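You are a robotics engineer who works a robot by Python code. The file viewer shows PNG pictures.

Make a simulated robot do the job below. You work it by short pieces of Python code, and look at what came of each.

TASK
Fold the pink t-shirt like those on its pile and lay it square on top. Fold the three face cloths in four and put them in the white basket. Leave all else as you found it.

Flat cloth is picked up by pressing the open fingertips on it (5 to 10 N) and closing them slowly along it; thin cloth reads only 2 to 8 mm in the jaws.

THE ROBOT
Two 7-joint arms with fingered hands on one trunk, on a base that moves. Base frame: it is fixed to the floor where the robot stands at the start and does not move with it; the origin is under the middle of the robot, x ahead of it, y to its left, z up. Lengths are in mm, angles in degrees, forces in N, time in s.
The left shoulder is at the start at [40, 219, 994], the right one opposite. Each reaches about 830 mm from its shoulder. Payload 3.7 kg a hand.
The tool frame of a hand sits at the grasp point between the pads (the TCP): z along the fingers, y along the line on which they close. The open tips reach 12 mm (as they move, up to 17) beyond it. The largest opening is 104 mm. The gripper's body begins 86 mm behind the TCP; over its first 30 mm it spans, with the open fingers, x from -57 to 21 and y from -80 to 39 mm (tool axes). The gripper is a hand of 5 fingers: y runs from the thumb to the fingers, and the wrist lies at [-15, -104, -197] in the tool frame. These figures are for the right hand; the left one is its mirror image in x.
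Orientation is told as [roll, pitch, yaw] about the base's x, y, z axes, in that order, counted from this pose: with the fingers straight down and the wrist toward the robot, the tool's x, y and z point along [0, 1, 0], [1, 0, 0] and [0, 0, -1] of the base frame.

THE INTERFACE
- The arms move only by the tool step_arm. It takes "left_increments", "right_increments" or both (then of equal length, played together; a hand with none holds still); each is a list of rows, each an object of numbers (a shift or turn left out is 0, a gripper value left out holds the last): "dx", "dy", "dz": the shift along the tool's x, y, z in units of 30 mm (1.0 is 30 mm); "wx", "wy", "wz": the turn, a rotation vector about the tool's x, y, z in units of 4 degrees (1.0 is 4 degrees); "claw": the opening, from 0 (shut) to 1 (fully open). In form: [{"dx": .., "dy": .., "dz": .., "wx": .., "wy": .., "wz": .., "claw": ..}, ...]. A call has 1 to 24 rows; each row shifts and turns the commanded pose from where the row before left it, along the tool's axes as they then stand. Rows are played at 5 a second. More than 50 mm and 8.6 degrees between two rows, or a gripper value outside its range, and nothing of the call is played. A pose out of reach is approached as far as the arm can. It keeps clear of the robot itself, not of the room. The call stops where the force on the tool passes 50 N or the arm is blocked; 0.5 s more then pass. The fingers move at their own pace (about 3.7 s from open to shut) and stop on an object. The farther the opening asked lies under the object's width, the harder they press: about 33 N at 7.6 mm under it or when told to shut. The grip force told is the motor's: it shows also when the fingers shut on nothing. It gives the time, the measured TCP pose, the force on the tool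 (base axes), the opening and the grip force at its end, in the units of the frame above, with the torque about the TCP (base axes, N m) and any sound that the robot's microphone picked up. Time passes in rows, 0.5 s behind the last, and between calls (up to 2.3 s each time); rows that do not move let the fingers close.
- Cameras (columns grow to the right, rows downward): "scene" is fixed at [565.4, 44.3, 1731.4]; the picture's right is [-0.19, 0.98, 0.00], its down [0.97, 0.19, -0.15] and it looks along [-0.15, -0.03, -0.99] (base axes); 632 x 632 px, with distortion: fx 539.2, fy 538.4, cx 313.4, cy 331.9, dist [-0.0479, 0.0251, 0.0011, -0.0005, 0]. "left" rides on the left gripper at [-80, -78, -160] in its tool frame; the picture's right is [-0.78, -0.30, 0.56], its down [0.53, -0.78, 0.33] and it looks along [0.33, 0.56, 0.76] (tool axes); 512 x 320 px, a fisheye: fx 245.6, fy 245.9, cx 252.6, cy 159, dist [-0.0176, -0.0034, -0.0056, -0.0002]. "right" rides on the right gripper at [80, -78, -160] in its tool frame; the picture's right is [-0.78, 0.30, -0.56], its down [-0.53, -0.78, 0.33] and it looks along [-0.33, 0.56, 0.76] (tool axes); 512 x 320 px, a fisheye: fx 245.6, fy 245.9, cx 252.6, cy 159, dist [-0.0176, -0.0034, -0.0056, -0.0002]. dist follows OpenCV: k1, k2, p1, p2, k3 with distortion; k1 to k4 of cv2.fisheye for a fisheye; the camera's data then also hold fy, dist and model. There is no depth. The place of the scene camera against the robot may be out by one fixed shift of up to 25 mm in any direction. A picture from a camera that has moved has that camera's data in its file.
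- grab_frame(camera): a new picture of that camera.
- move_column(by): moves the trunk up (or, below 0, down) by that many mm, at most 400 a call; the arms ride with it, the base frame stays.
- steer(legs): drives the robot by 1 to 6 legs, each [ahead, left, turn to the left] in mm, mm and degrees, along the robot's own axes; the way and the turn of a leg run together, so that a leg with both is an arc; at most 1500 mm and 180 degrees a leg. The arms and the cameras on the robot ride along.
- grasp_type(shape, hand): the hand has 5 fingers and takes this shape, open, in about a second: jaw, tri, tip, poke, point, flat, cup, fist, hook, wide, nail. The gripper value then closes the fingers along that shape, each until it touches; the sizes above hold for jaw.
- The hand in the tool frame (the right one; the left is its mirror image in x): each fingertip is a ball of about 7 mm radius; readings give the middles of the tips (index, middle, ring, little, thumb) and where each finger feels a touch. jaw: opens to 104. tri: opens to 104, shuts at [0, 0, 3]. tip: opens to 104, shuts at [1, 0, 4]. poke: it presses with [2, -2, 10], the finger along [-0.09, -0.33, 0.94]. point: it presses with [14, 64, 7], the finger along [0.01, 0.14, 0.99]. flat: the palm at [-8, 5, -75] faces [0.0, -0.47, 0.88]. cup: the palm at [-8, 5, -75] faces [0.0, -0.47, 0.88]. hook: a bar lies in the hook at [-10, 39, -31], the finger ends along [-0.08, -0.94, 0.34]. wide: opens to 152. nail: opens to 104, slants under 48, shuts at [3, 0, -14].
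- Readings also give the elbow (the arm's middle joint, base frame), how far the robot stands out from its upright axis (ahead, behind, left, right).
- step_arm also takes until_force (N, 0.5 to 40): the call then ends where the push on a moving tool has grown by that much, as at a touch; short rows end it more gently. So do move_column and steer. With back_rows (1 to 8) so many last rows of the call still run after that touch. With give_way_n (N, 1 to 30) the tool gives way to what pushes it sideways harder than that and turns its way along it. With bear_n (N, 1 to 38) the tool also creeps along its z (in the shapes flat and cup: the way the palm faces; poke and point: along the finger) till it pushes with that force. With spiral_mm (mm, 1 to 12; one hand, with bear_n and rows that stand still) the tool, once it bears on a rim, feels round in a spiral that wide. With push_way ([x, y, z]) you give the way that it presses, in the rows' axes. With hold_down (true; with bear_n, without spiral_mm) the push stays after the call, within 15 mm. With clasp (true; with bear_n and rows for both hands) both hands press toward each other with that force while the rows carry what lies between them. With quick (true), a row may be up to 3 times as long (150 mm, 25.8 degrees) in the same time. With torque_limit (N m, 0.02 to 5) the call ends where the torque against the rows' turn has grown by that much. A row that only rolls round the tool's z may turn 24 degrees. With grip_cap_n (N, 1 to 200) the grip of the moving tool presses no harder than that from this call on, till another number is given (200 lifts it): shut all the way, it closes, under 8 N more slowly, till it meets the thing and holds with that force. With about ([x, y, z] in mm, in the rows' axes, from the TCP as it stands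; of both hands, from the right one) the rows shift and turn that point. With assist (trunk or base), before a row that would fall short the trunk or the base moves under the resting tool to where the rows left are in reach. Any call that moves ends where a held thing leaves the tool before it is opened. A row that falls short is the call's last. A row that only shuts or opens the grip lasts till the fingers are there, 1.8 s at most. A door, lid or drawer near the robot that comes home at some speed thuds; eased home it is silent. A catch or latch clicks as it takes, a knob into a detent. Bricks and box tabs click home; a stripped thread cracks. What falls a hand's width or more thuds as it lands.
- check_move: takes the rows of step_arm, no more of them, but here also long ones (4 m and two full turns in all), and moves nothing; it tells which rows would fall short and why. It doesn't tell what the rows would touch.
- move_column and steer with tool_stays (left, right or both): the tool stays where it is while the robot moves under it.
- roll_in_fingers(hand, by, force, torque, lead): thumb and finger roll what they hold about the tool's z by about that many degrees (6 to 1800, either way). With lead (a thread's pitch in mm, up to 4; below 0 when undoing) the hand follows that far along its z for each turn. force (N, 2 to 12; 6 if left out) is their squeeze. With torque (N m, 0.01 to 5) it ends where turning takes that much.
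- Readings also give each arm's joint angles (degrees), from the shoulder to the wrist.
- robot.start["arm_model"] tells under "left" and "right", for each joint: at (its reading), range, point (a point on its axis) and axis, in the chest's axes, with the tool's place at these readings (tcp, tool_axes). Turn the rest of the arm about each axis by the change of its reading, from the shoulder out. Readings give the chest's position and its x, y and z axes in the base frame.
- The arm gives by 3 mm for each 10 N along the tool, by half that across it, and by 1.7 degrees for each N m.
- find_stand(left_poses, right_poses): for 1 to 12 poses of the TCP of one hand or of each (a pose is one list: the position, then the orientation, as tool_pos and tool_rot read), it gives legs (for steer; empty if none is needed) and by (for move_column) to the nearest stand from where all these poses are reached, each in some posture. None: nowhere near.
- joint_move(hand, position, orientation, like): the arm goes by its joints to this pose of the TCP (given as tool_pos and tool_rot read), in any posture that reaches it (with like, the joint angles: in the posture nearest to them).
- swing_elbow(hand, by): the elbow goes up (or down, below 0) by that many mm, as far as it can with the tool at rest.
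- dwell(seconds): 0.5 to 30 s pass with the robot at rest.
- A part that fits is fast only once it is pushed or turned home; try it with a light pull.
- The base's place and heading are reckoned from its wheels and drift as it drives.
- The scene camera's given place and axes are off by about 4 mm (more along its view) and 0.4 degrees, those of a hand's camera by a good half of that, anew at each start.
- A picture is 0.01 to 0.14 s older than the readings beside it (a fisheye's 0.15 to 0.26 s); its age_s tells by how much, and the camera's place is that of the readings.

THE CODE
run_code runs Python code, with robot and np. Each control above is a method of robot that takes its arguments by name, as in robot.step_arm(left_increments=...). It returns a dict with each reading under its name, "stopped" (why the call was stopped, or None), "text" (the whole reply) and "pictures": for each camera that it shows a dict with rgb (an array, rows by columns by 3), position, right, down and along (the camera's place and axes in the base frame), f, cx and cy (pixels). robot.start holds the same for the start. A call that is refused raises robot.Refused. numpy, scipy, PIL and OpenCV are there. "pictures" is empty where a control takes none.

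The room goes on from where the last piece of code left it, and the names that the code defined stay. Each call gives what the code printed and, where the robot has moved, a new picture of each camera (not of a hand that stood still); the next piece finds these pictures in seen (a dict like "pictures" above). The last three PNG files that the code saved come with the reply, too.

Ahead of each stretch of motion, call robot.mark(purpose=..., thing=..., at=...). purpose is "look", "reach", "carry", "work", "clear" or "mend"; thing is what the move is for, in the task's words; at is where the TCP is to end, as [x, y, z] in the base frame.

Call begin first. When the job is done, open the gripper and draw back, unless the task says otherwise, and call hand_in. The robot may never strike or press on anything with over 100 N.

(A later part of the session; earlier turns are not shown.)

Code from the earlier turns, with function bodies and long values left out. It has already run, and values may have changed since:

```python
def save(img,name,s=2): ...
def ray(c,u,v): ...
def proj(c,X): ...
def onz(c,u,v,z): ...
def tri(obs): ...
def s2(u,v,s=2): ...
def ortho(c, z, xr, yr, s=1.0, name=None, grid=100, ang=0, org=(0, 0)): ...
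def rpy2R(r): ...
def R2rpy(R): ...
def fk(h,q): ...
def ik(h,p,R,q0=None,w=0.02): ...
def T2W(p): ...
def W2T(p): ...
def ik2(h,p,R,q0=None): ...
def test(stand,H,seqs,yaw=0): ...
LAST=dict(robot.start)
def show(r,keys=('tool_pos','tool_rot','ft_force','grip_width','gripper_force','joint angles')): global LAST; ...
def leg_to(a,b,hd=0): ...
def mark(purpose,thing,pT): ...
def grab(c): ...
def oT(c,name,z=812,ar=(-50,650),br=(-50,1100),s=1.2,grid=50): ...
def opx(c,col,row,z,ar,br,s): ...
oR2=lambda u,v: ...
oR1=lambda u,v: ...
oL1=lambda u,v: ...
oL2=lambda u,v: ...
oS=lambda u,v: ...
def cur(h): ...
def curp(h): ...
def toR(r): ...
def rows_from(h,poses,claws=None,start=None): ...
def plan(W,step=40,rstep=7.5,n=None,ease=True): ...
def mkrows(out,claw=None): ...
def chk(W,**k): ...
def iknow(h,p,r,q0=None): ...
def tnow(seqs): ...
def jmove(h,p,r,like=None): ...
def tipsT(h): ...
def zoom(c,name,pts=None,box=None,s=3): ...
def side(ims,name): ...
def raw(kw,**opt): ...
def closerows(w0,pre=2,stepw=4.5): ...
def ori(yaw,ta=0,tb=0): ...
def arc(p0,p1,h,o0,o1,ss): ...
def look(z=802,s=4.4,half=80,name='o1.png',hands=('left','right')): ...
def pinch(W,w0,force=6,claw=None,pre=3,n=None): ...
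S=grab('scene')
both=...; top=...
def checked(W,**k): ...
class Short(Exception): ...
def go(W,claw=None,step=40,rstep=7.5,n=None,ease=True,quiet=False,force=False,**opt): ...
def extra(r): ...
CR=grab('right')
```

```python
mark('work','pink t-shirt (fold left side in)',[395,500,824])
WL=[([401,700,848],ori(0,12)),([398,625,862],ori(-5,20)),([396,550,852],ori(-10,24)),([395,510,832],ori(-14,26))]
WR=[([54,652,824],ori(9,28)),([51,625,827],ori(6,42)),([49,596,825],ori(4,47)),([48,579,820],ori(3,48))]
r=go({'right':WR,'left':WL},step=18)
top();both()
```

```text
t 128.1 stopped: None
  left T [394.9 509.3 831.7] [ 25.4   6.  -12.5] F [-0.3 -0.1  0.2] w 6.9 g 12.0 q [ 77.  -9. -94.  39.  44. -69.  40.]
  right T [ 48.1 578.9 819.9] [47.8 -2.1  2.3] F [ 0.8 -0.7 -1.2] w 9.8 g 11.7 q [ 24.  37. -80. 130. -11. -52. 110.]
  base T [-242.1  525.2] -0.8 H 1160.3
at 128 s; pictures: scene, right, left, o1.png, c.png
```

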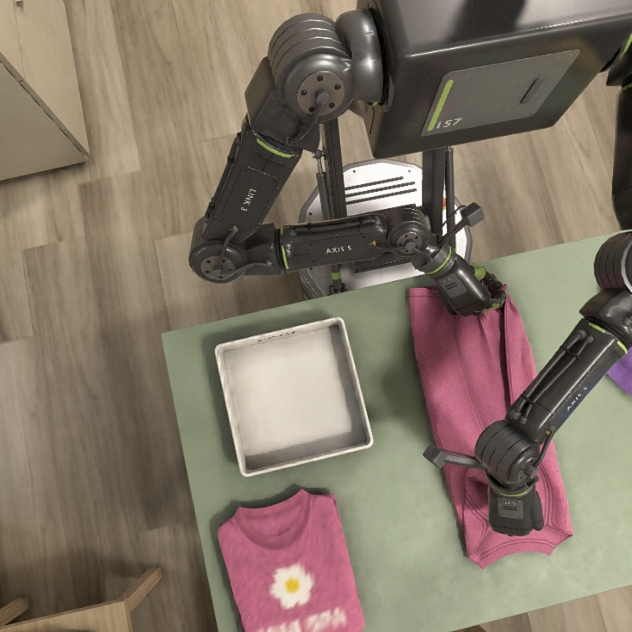

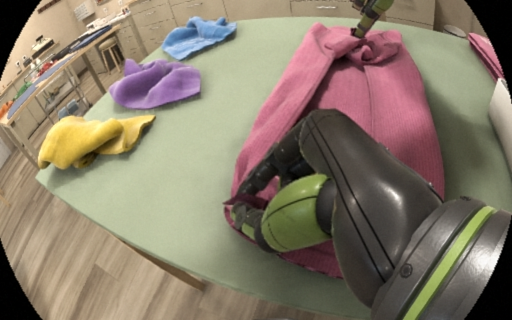

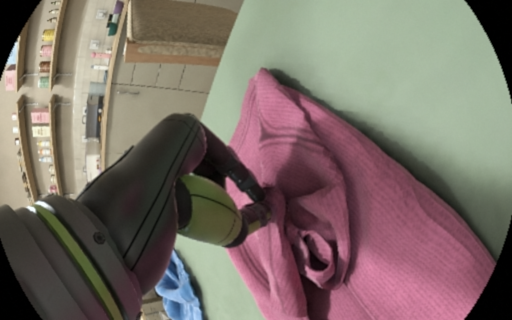

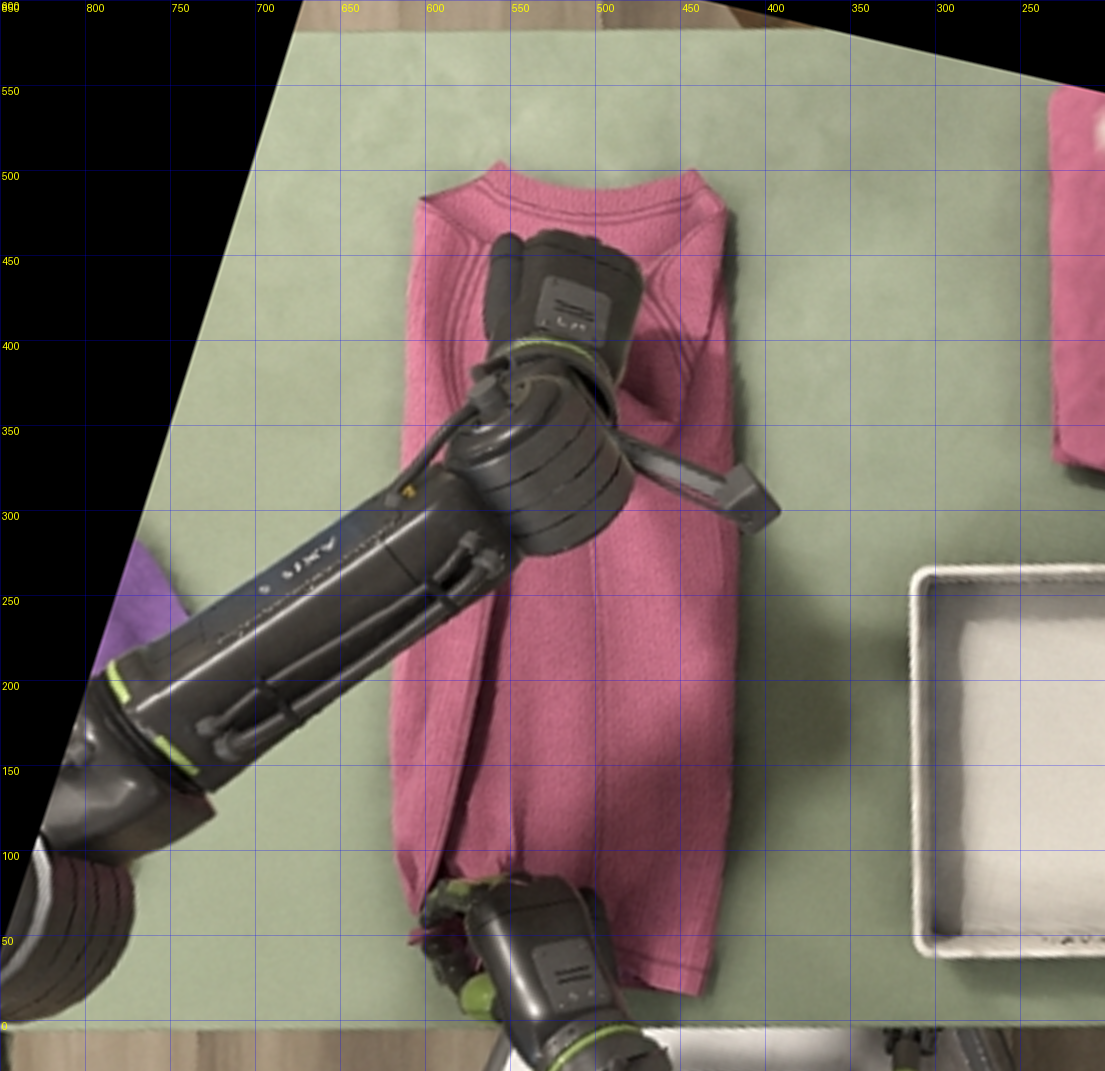

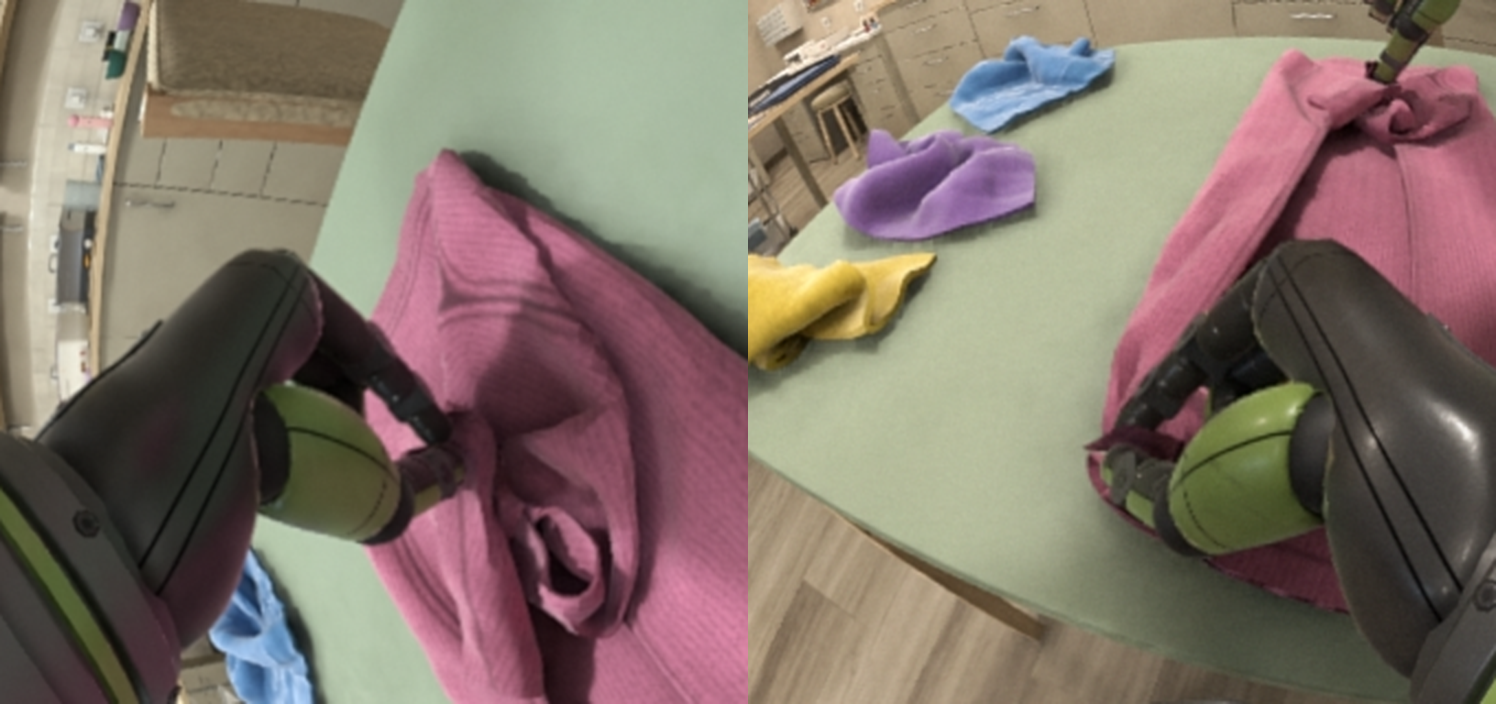

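```python
side([zoom(CR,None,None,(200,130,360,300),4.5),oT(S,None,z=808,ar=(-10,260),br=(410,650),s=3,grid=20)],'c.png')
oT(CR,'o1.png',z=805,ar=(-10,500),br=(400,680),s=2.4,grid=20)
```

```text
at 128 s; pictures: c.png, o1.png
```

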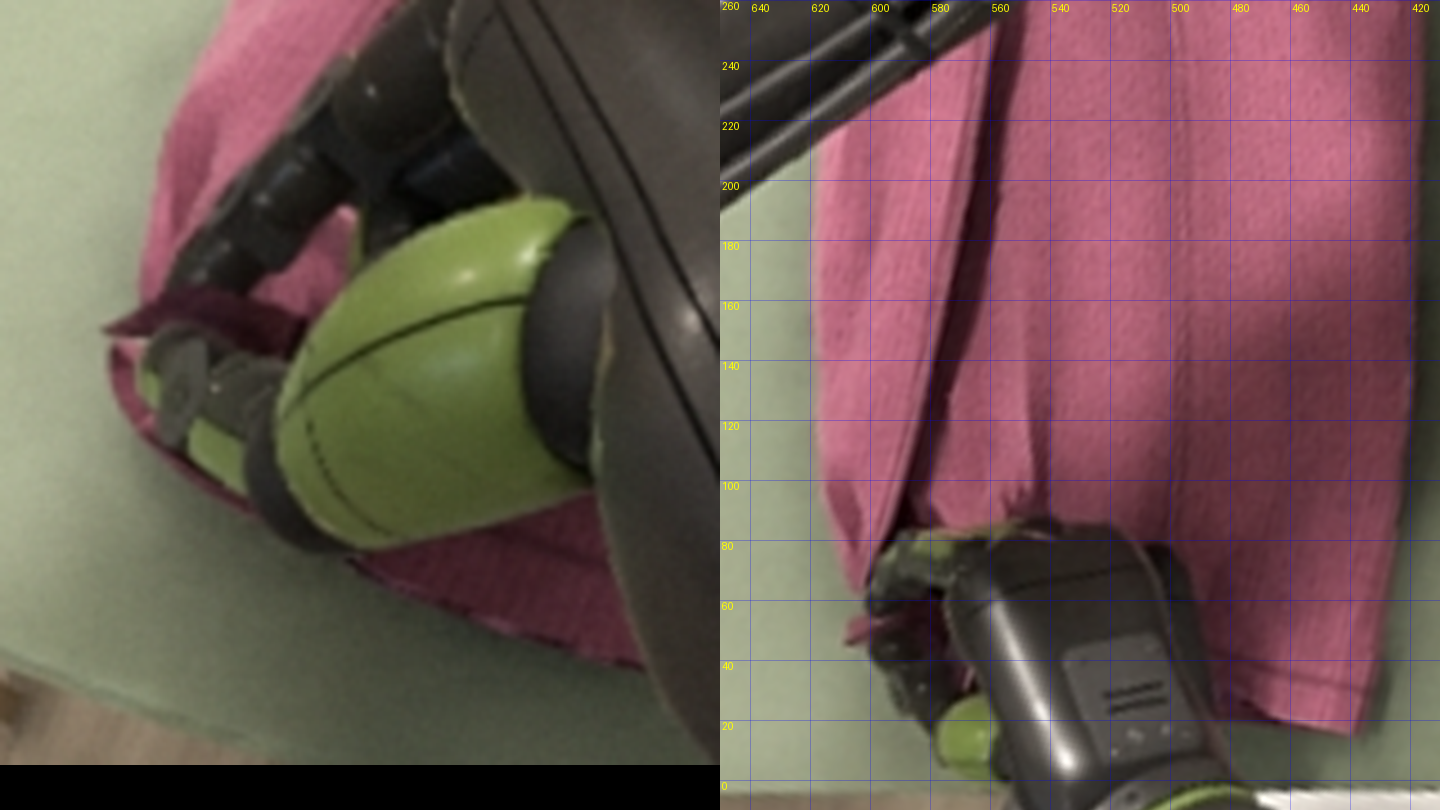

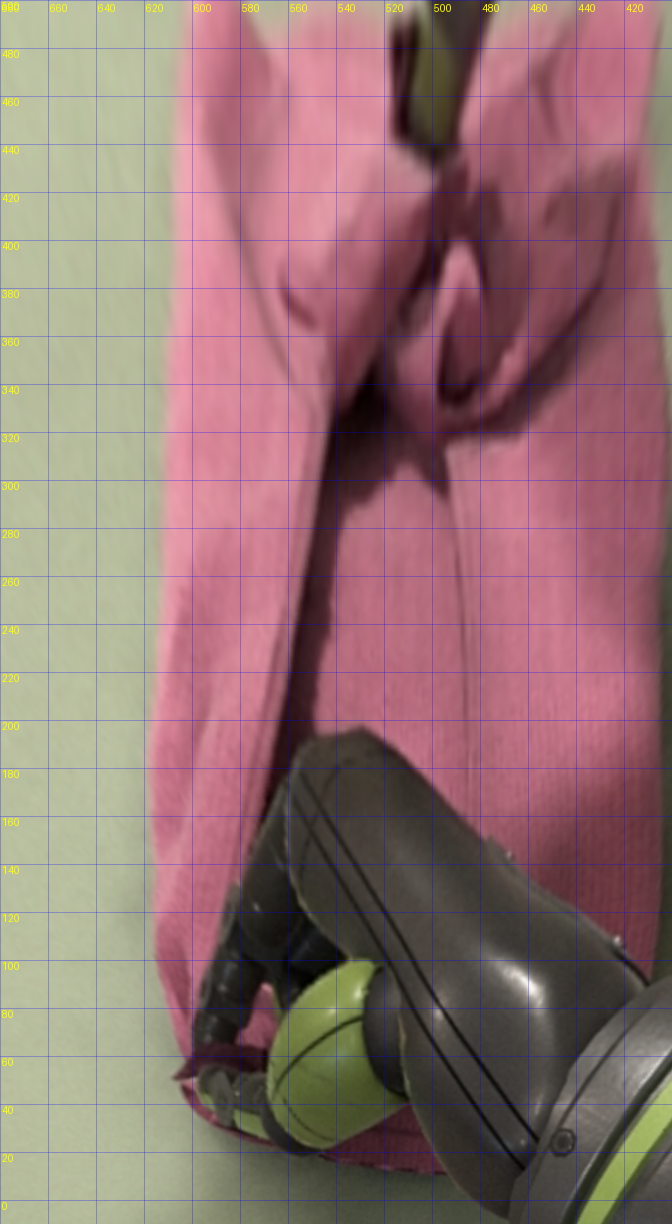

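```python
r=go({'right':[([38,560,820],ori(3,50)),([33,549,816],ori(3,50))],'left':[([388,498,830],ori(-14,26)),([385,492,826],ori(-14,26))]},step=10,force=False)
top();both()
```

```text
t 129.8 stopped: None
  left T [384.9 492.4 825.5] [ 25.4   6.  -13. ] F [ 0.1 -0.2  0.7] w 6.9 g 12.3 q [ 76. -11. -94.  39.  43. -70.  41.]
  right T [ 32.7 549.5 815.6] [50.3 -2.3  1.7] F [ 1.3 -0.3 -0.7] w 9.8 g 12.0 q [ 18.  44. -78. 133. -17. -45. 114.]
  base T [-242.1  525.2] -0.8 H 1160.3
at 130 s; pictures: scene, right, left, o1.png, c.png
```

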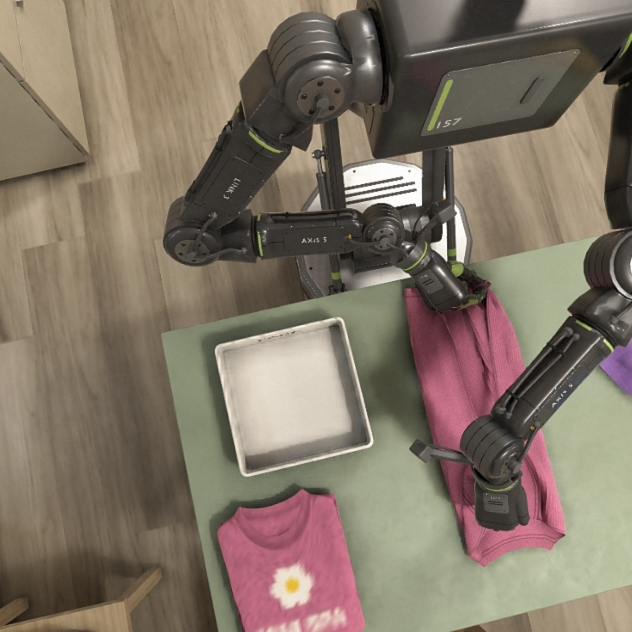

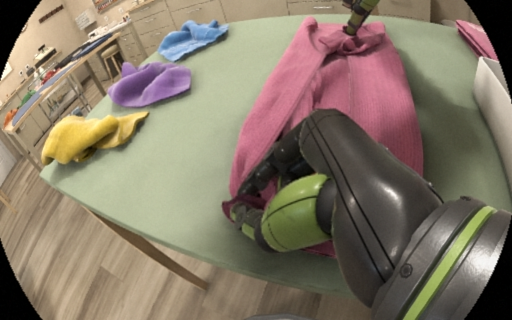

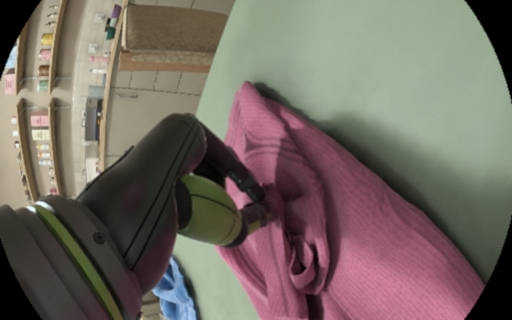

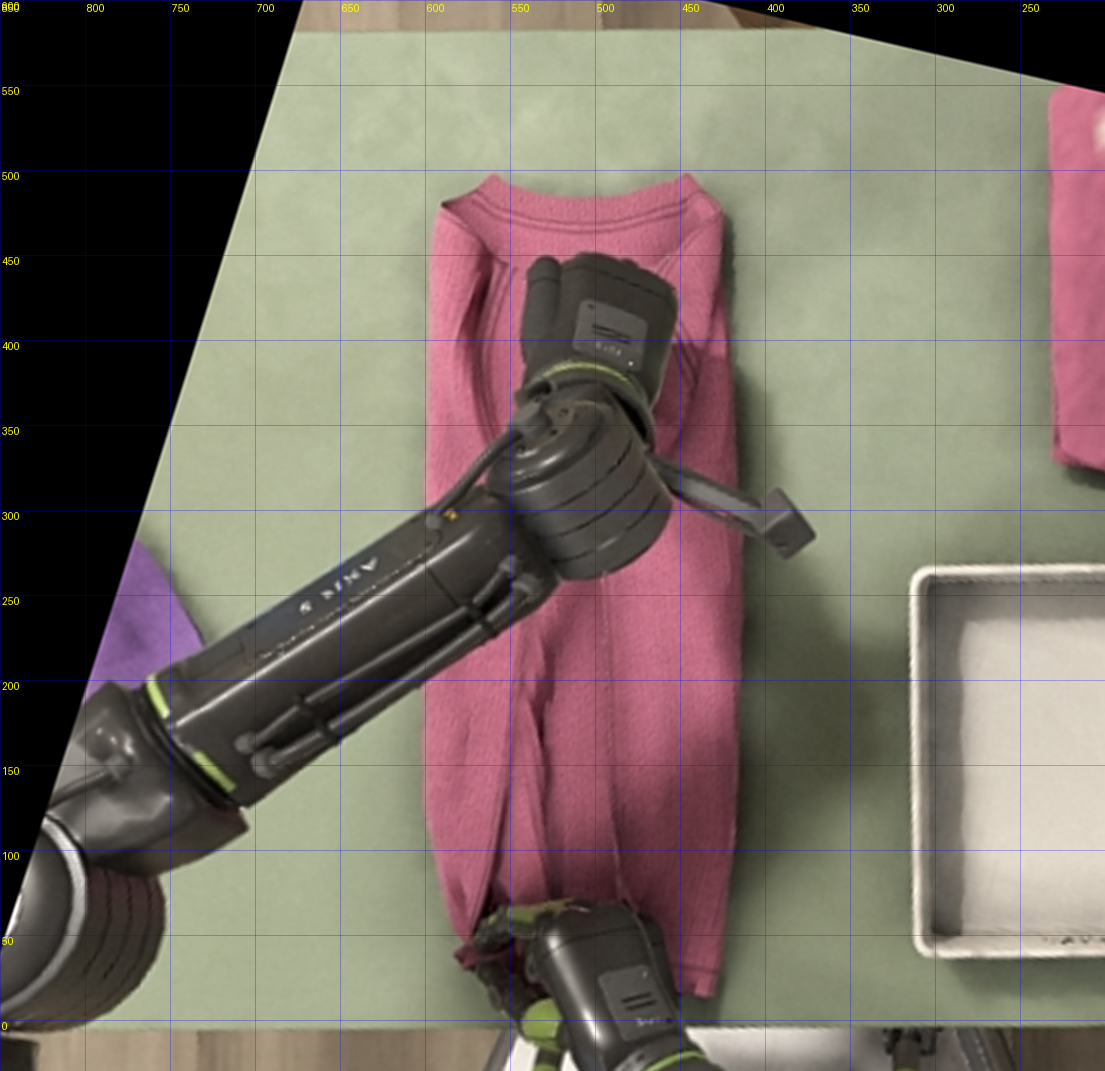

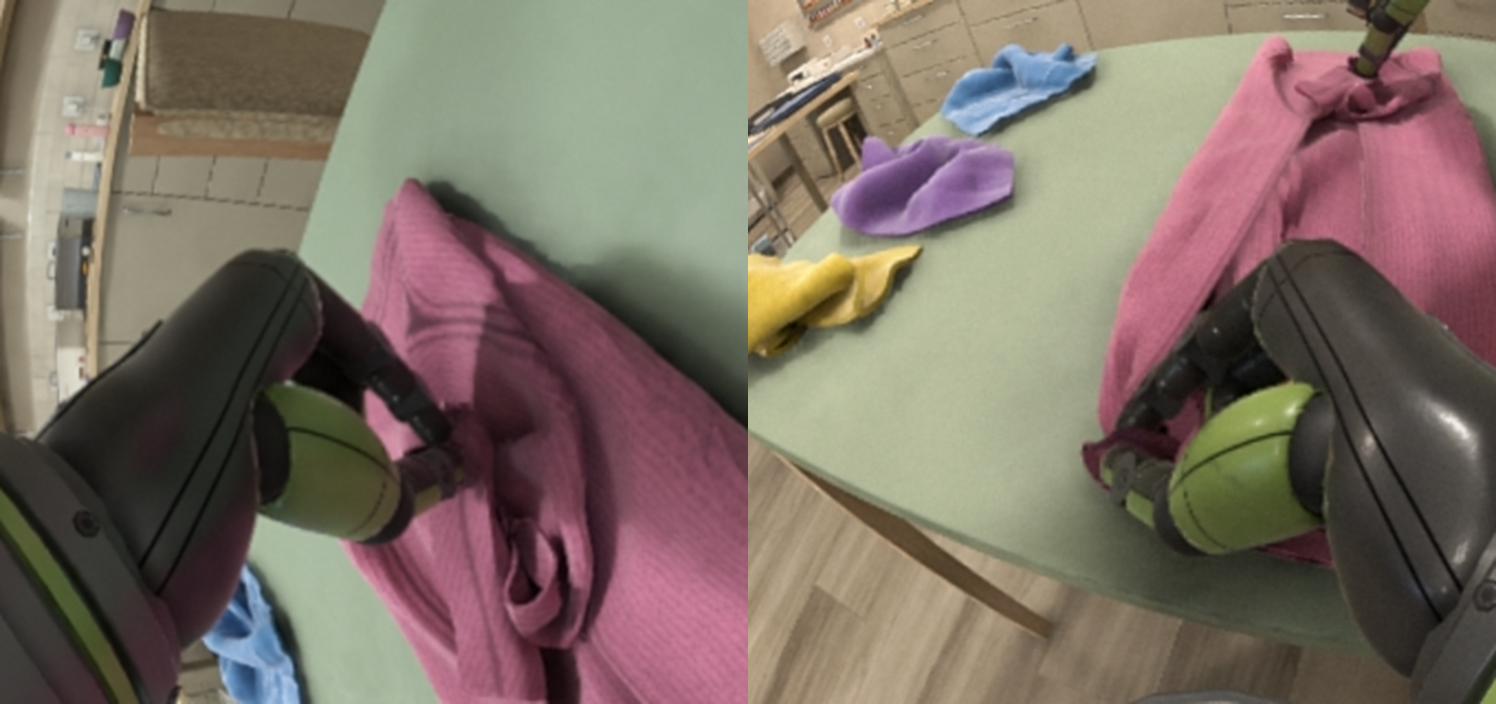

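```python
mark('mend','pink t-shirt (draw the left side out again)',[44,672,818])
WL=[([392,530,850],ori(-10,22)),([396,620,868],ori(-5,14)),([398,700,850],ori(0,6)),([400,746,828],ori(0,2))]
WR=[([36,575,832],ori(3,48)),([39,612,842],ori(5,40)),([42,650,832],ori(8,24)),([44,673,816],ori(10,12))]
r=go({'right':WR,'left':WL},step=22)
top();both()
```

```text
t 133.4 stopped: None
  left T [398.7 747.4 828.6] [2.  0.4 0.1] F [-0.2 -0.2  0. ] w 6.9 g 11.6 q [ 72.  37. -84.  74.  49. -55.  48.]
  right T [ 43.9 673.9 815.7] [11.8 -2.2  9.8] F [ 0.5 -0.6 -0.5] w 9.8 g 11.9 q [ 39.  -0. -87. 114.   2. -98.  86.]
  base T [-242.1  525.2] -0.8 H 1159.5
at 133 s; pictures: scene, right, left, o1.png, c.png
```

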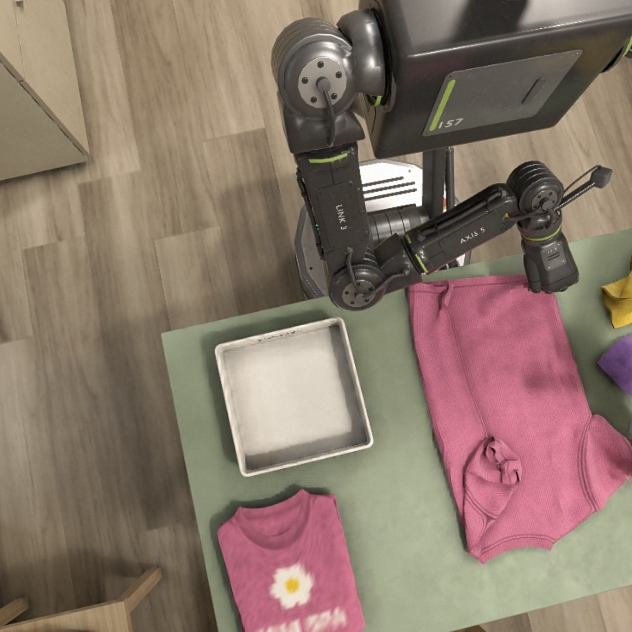

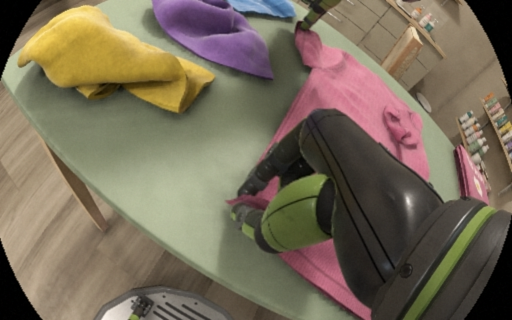

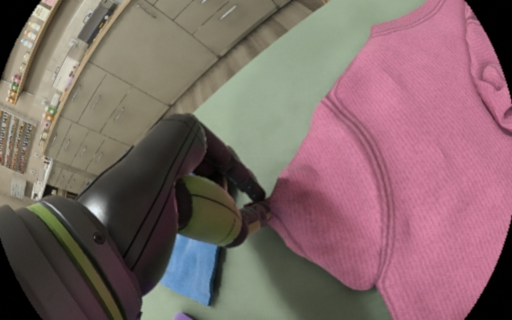

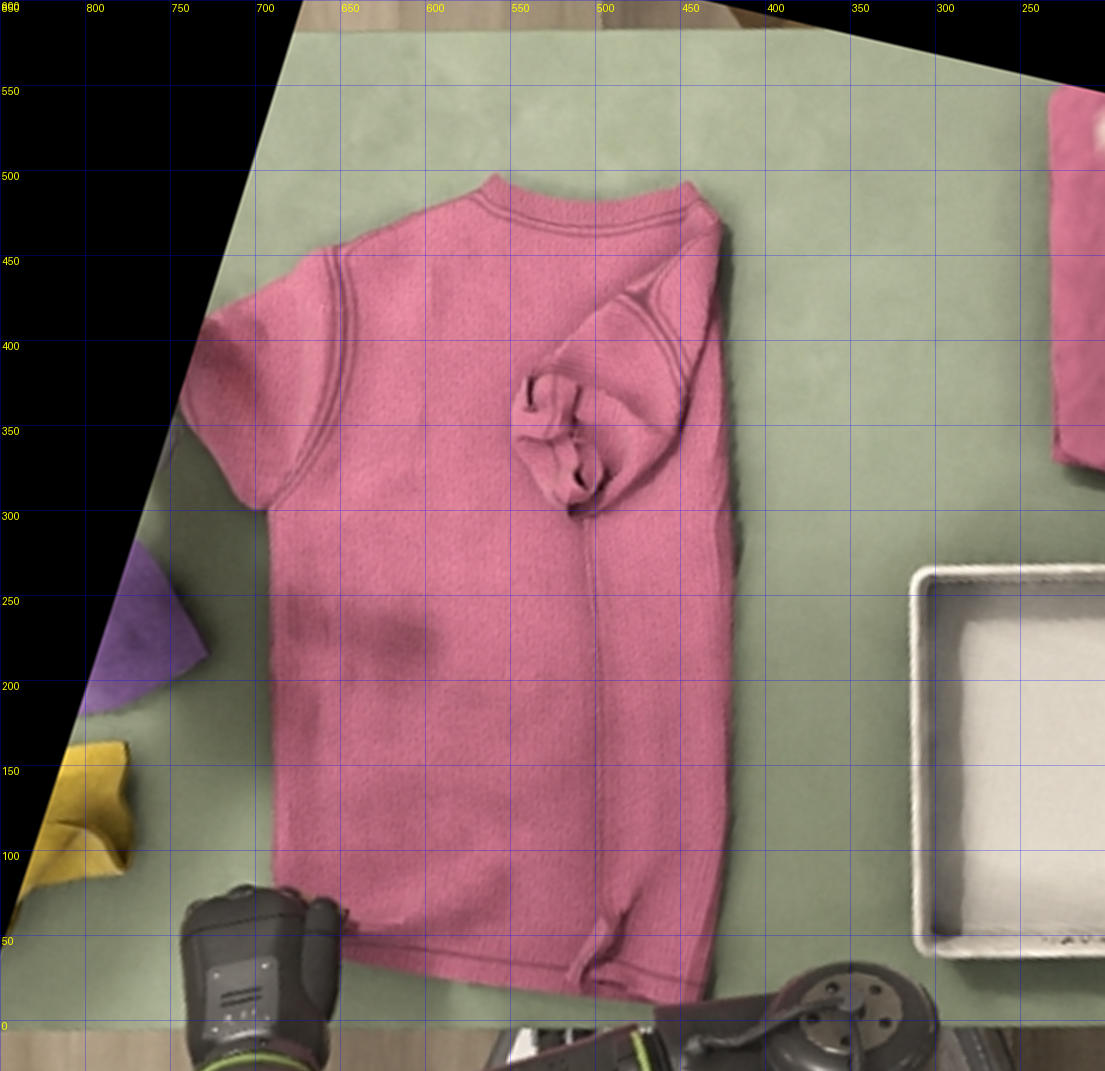

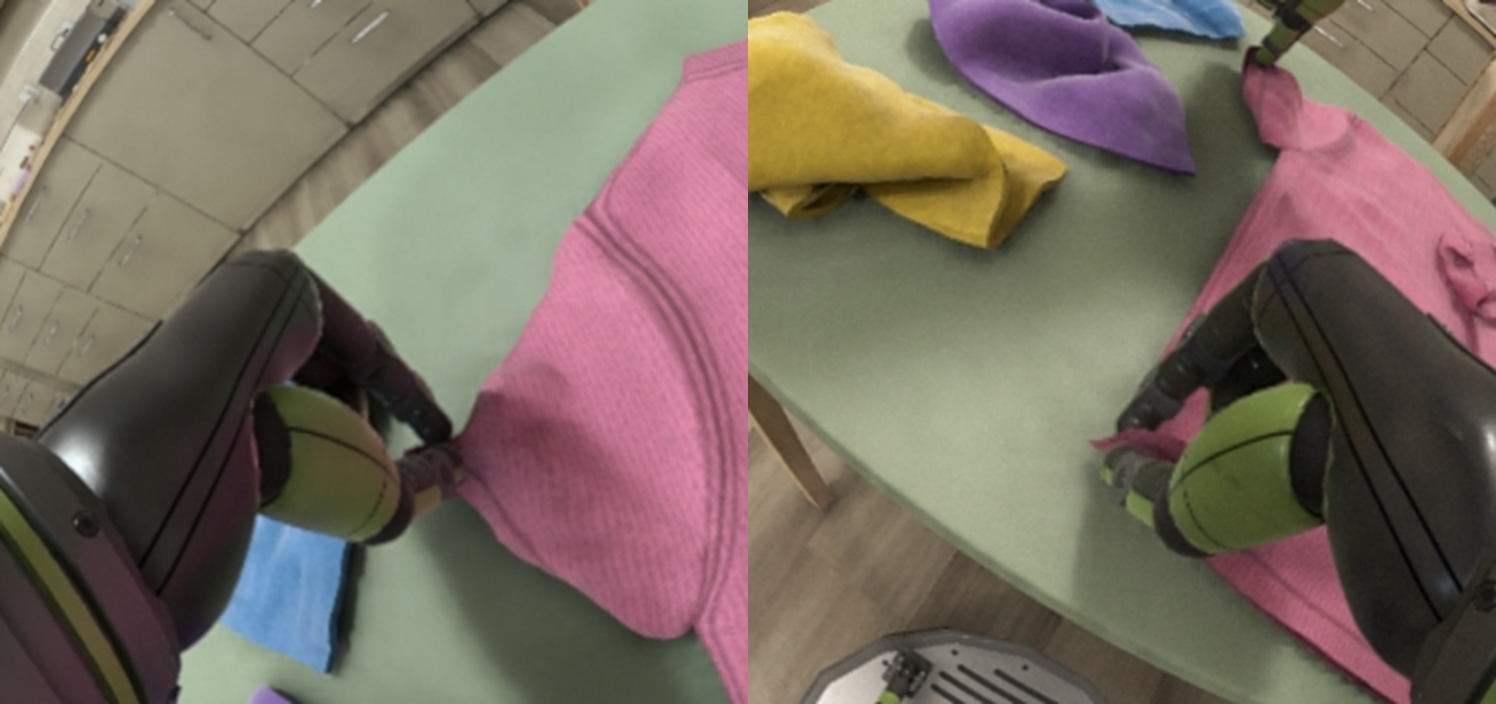

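```python
mark('work','pink t-shirt (fold left side in)',[382,515,830])
WL=[([394,705,848],ori(0,10)),([388,640,864],ori(-4,18)),([384,575,858],ori(-9,23)),([382,530,842],ori(-13,26))]
WR=[([40,664,834],ori(8,35)),([36,638,848],ori(5,56)),([33,608,851],ori(3,67)),([32,586,846],ori(3,68))]
r=go({'right':WR,'left':WL},step=20)
top();both()
```

```text
t 136.7 stopped: None
  left T [382.6 528.6 842. ] [ 25.7   5.5 -11.8] F [-0.  -0.3  0.2] w 6.9 g 11.7 q [ 78.  -3. -94.  52.  42. -74.  44.]
  right T [ 32.2 584.7 847. ] [68.  -2.8  1.1] F [ 1.2 -0.7 -2. ] w 9.8 g 12.5 q [ 11.  40. -71. 128. -30. -29. 129.]
  base T [-242.1  525.2] -0.8 H 1160.6
at 137 s; pictures: scene, right, left, o1.png, c.png
```

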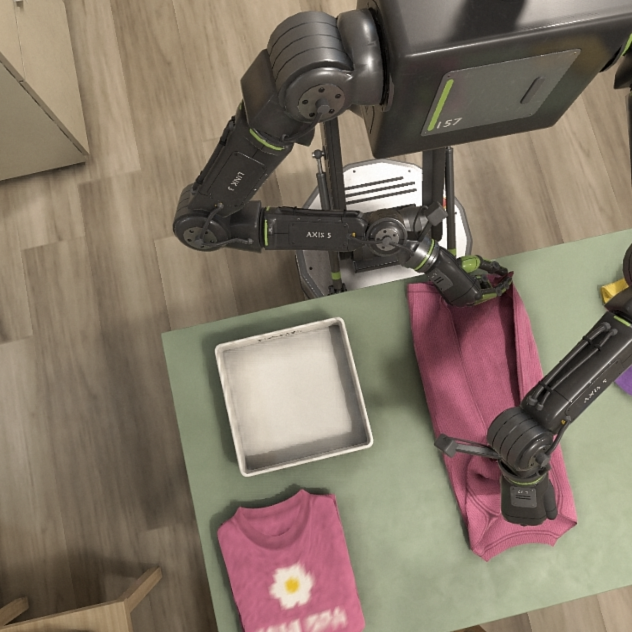

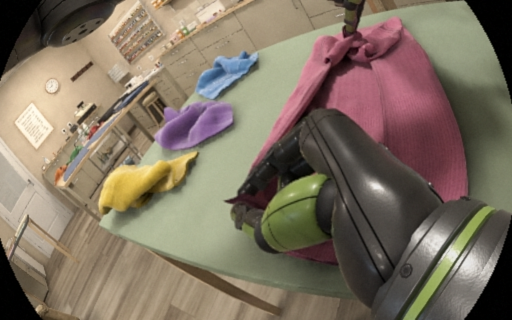

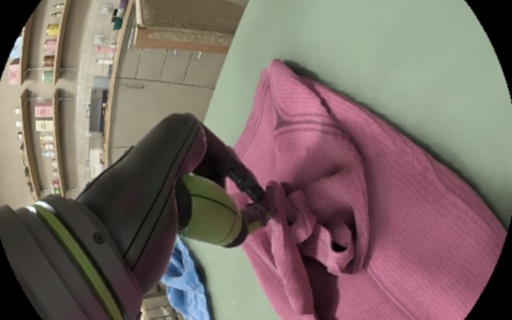

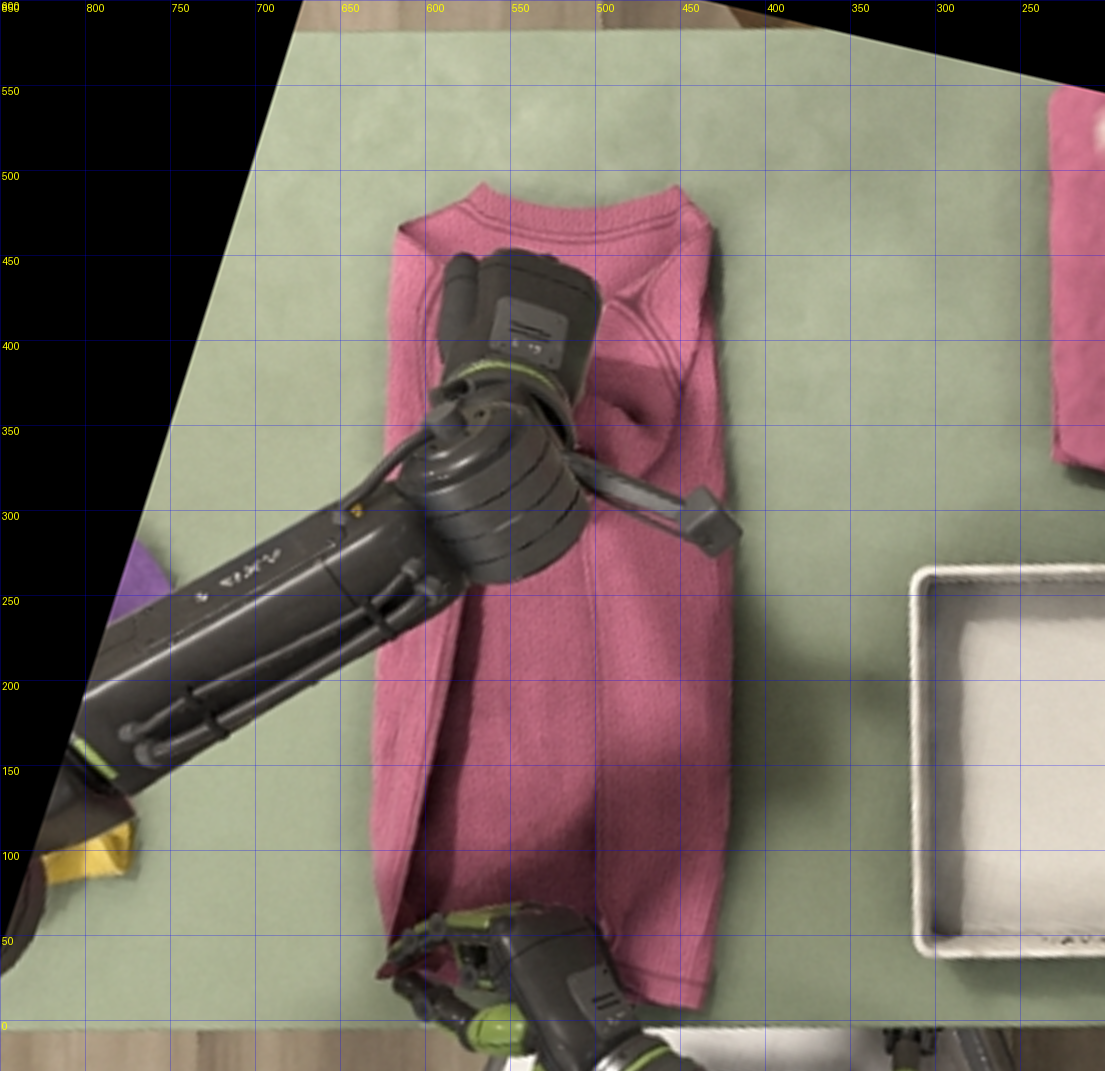

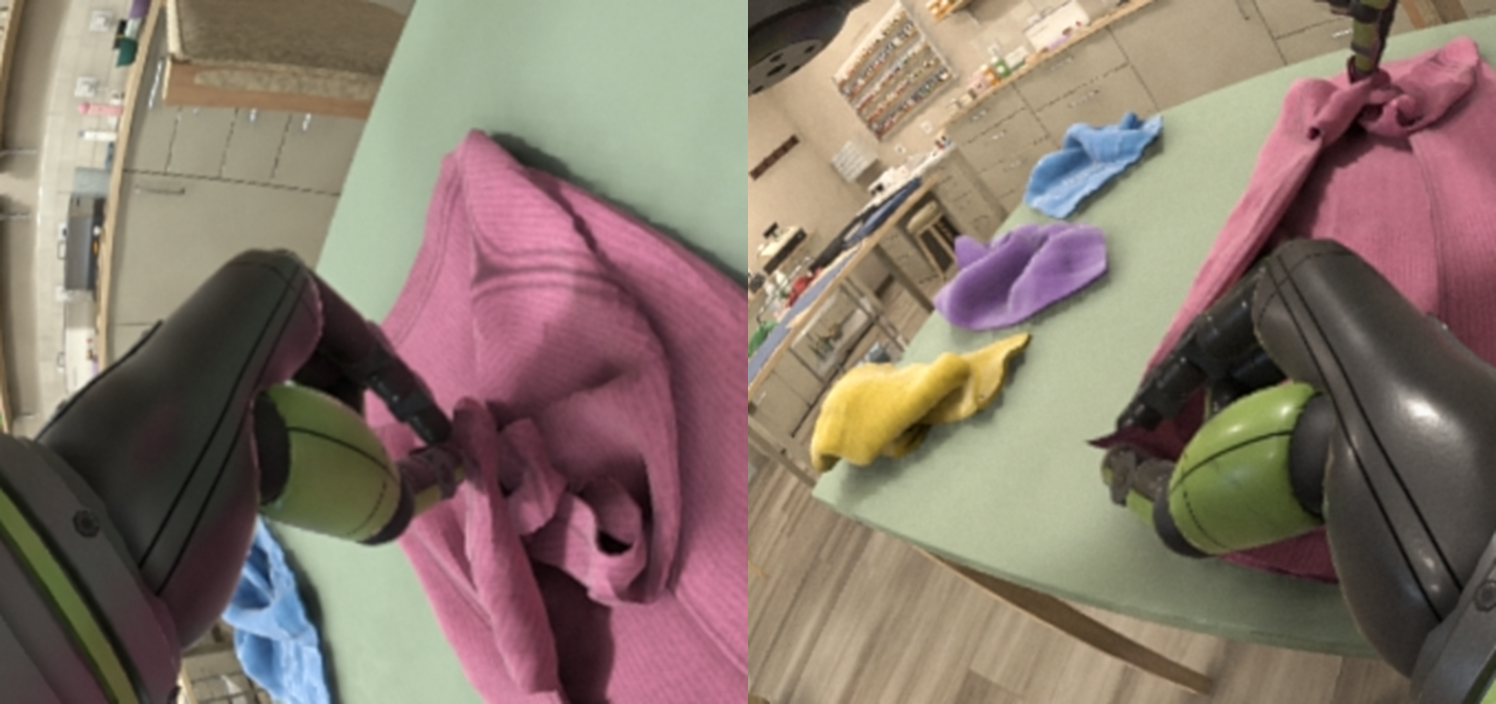

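```python
r=go({'right':[([32,560,839],ori(3,68))],'left':[([381,521,829],ori(-13,26))]},step=9)
top();both()
```

```text
t 137.9 stopped: None
  left T [381.6 520.6 828.7] [ 25.2   5.5 -11.8] F [-0.1  0.   0.7] w 6.9 g 11.8 q [ 76.  -4. -94.  49.  42. -73.  44.]
  right T [ 31.8 560.3 838.7] [68.  -2.8  1.1] F [ 1.3 -0.3 -1.8] w 9.8 g 11.9 q [  7.  44. -68. 128. -32. -24. 131.]
  base T [-242.1  525.2] -0.8 H 1160.6
at 138 s; pictures: scene, right, left, o1.png, c.png
```

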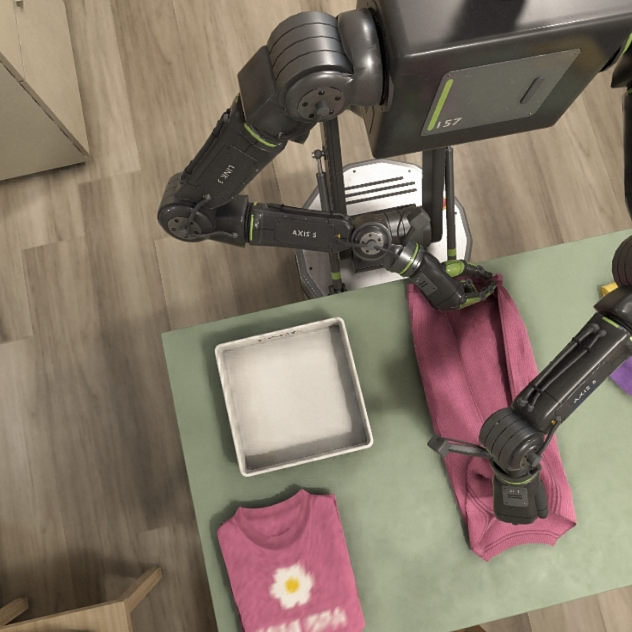

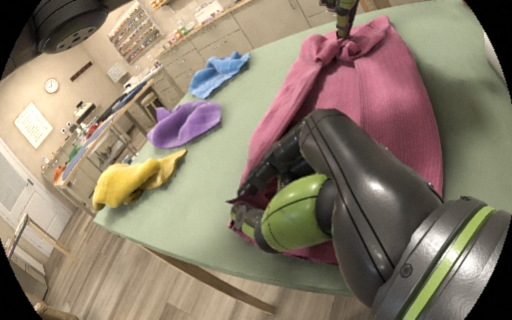

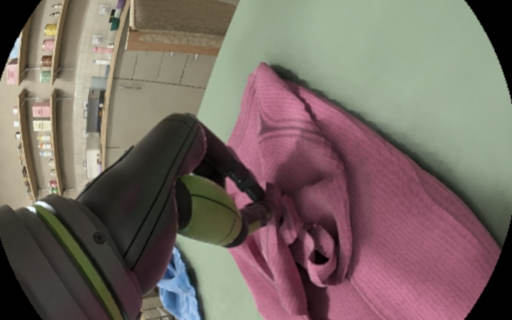

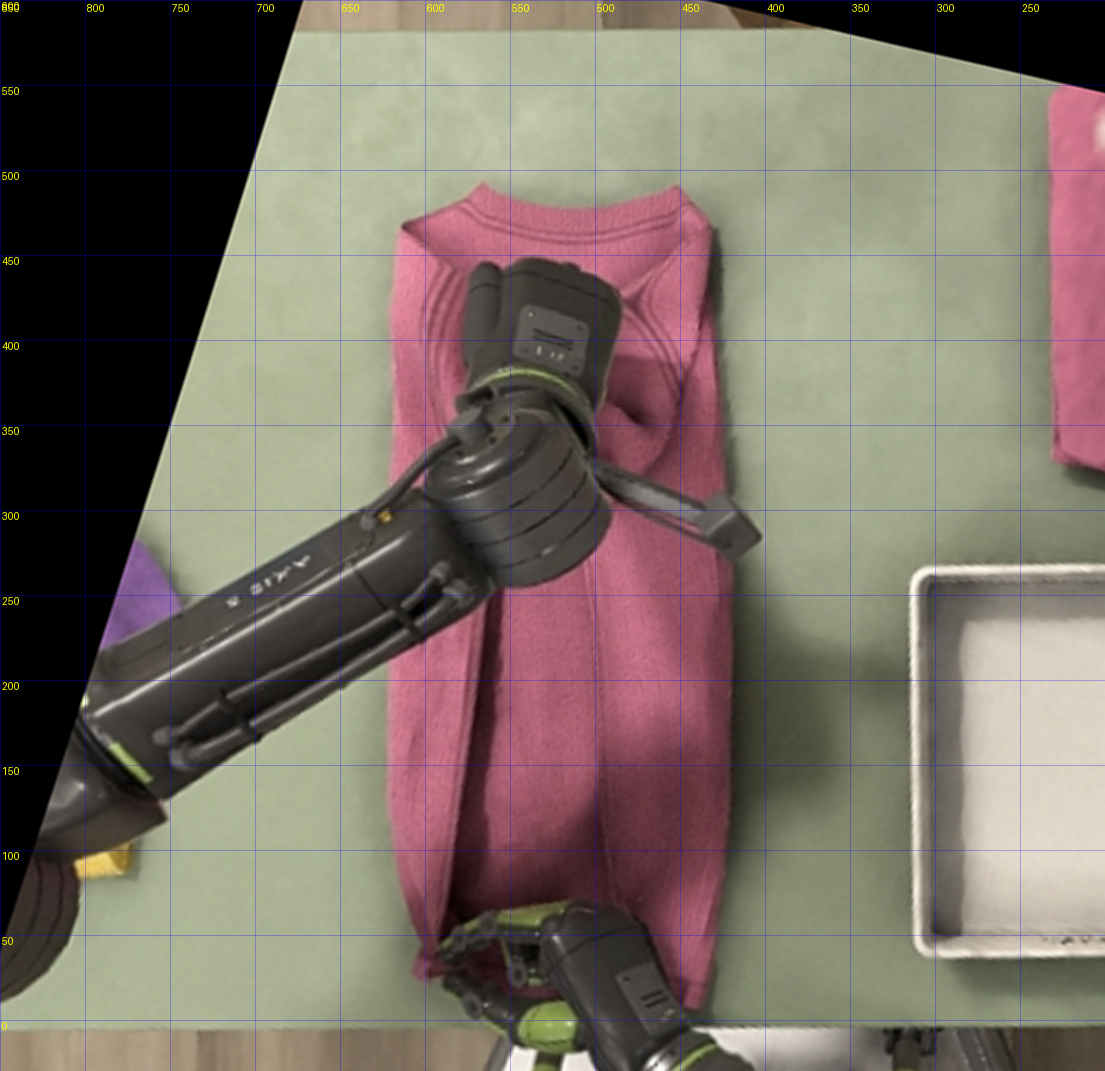

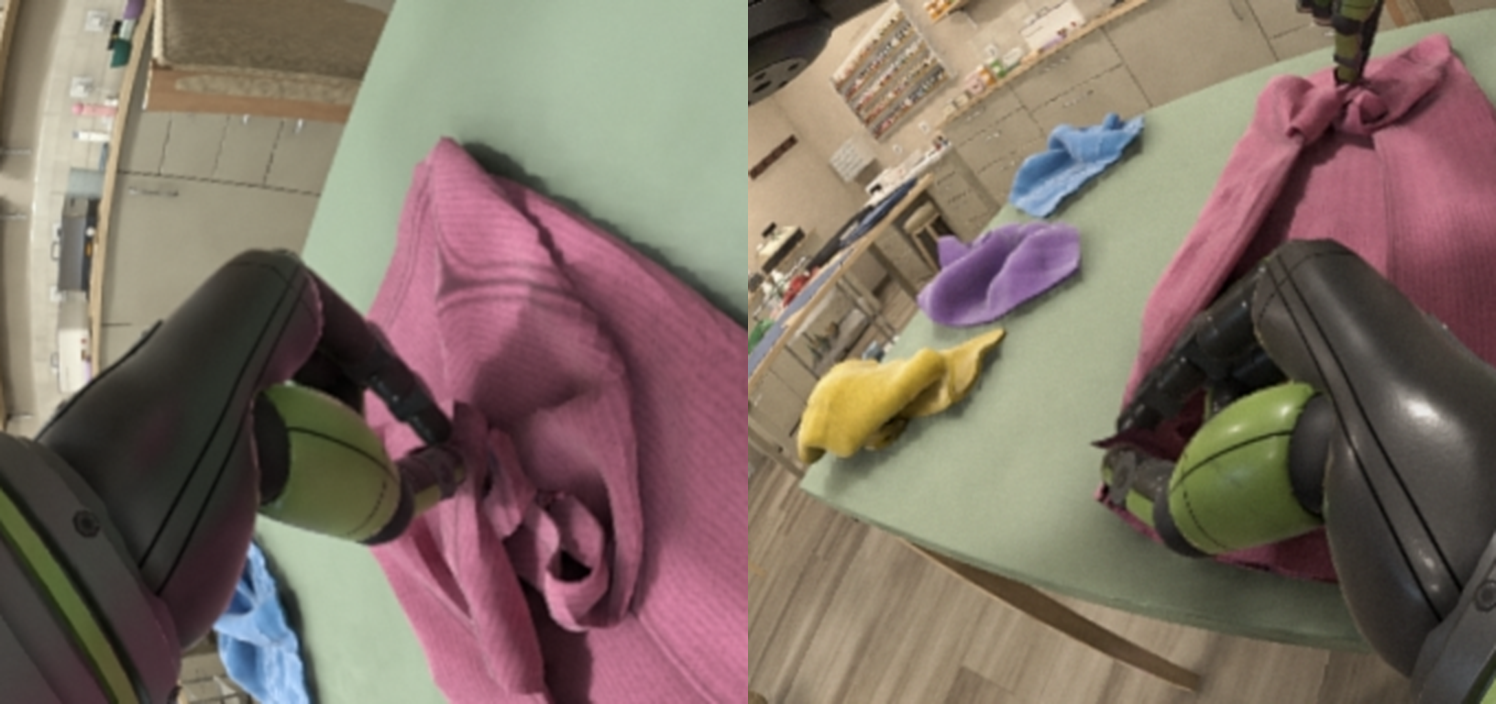

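```python
mark('clear','pink t-shirt',[200,380,900])
r=raw(dict(left_increments=[{'claw':.3}],right_increments=[{'claw':.33}]))
r=go({'right':[([40,535,855],ori(3,66)),([110,450,890],ori(8,45)),([260,330,920],ori(15,10))],
      'left':[([380,512,858],ori(-13,24)),([370,590,890],ori(-14,12)),([360,690,915],ori(-15,0))]},step=42)
top(z=808);both()
```

```text
t 139.4 stopped: None
  left T [381.5 520.6 828.6] [ 25.2   5.5 -11.8] F [ 0.  -0.2  0.5] w 32.2 g 0.1 q [ 76.  -4. -94.  49.  42. -73.  44.]
  right T [ 31.6 560.4 838.6] [68.  -2.7  1.1] F [ 1.  -0.4 -1.8] w 34.8 g 0.1 q [  7.  44. -68. 128. -32. -24. 131.]
  base T [-242.1  525.2] -0.8 H 1160.6
t 142.1 stopped: None
  left T [358.8 690.8 915.7] [  0.    0.3 -14.7] F [ 0.1 -0.4 -0.3] w 32.2 g 0.0 q [ 77.  41. -78.  89.  58. -62.  38.]
  right T [260.3 330.7 920.2] [ 9.5 -2.5 14.9] F [-0.1 -0.3 -0.1] w 34.8 g 0.0 q [ 86.  59. -95. 112.  63. -48.  50.]
  base T [-242.1  525.2] -0.8 H 1160.1
at 142 s; pictures: scene, right, left, o1.png, c.png
```

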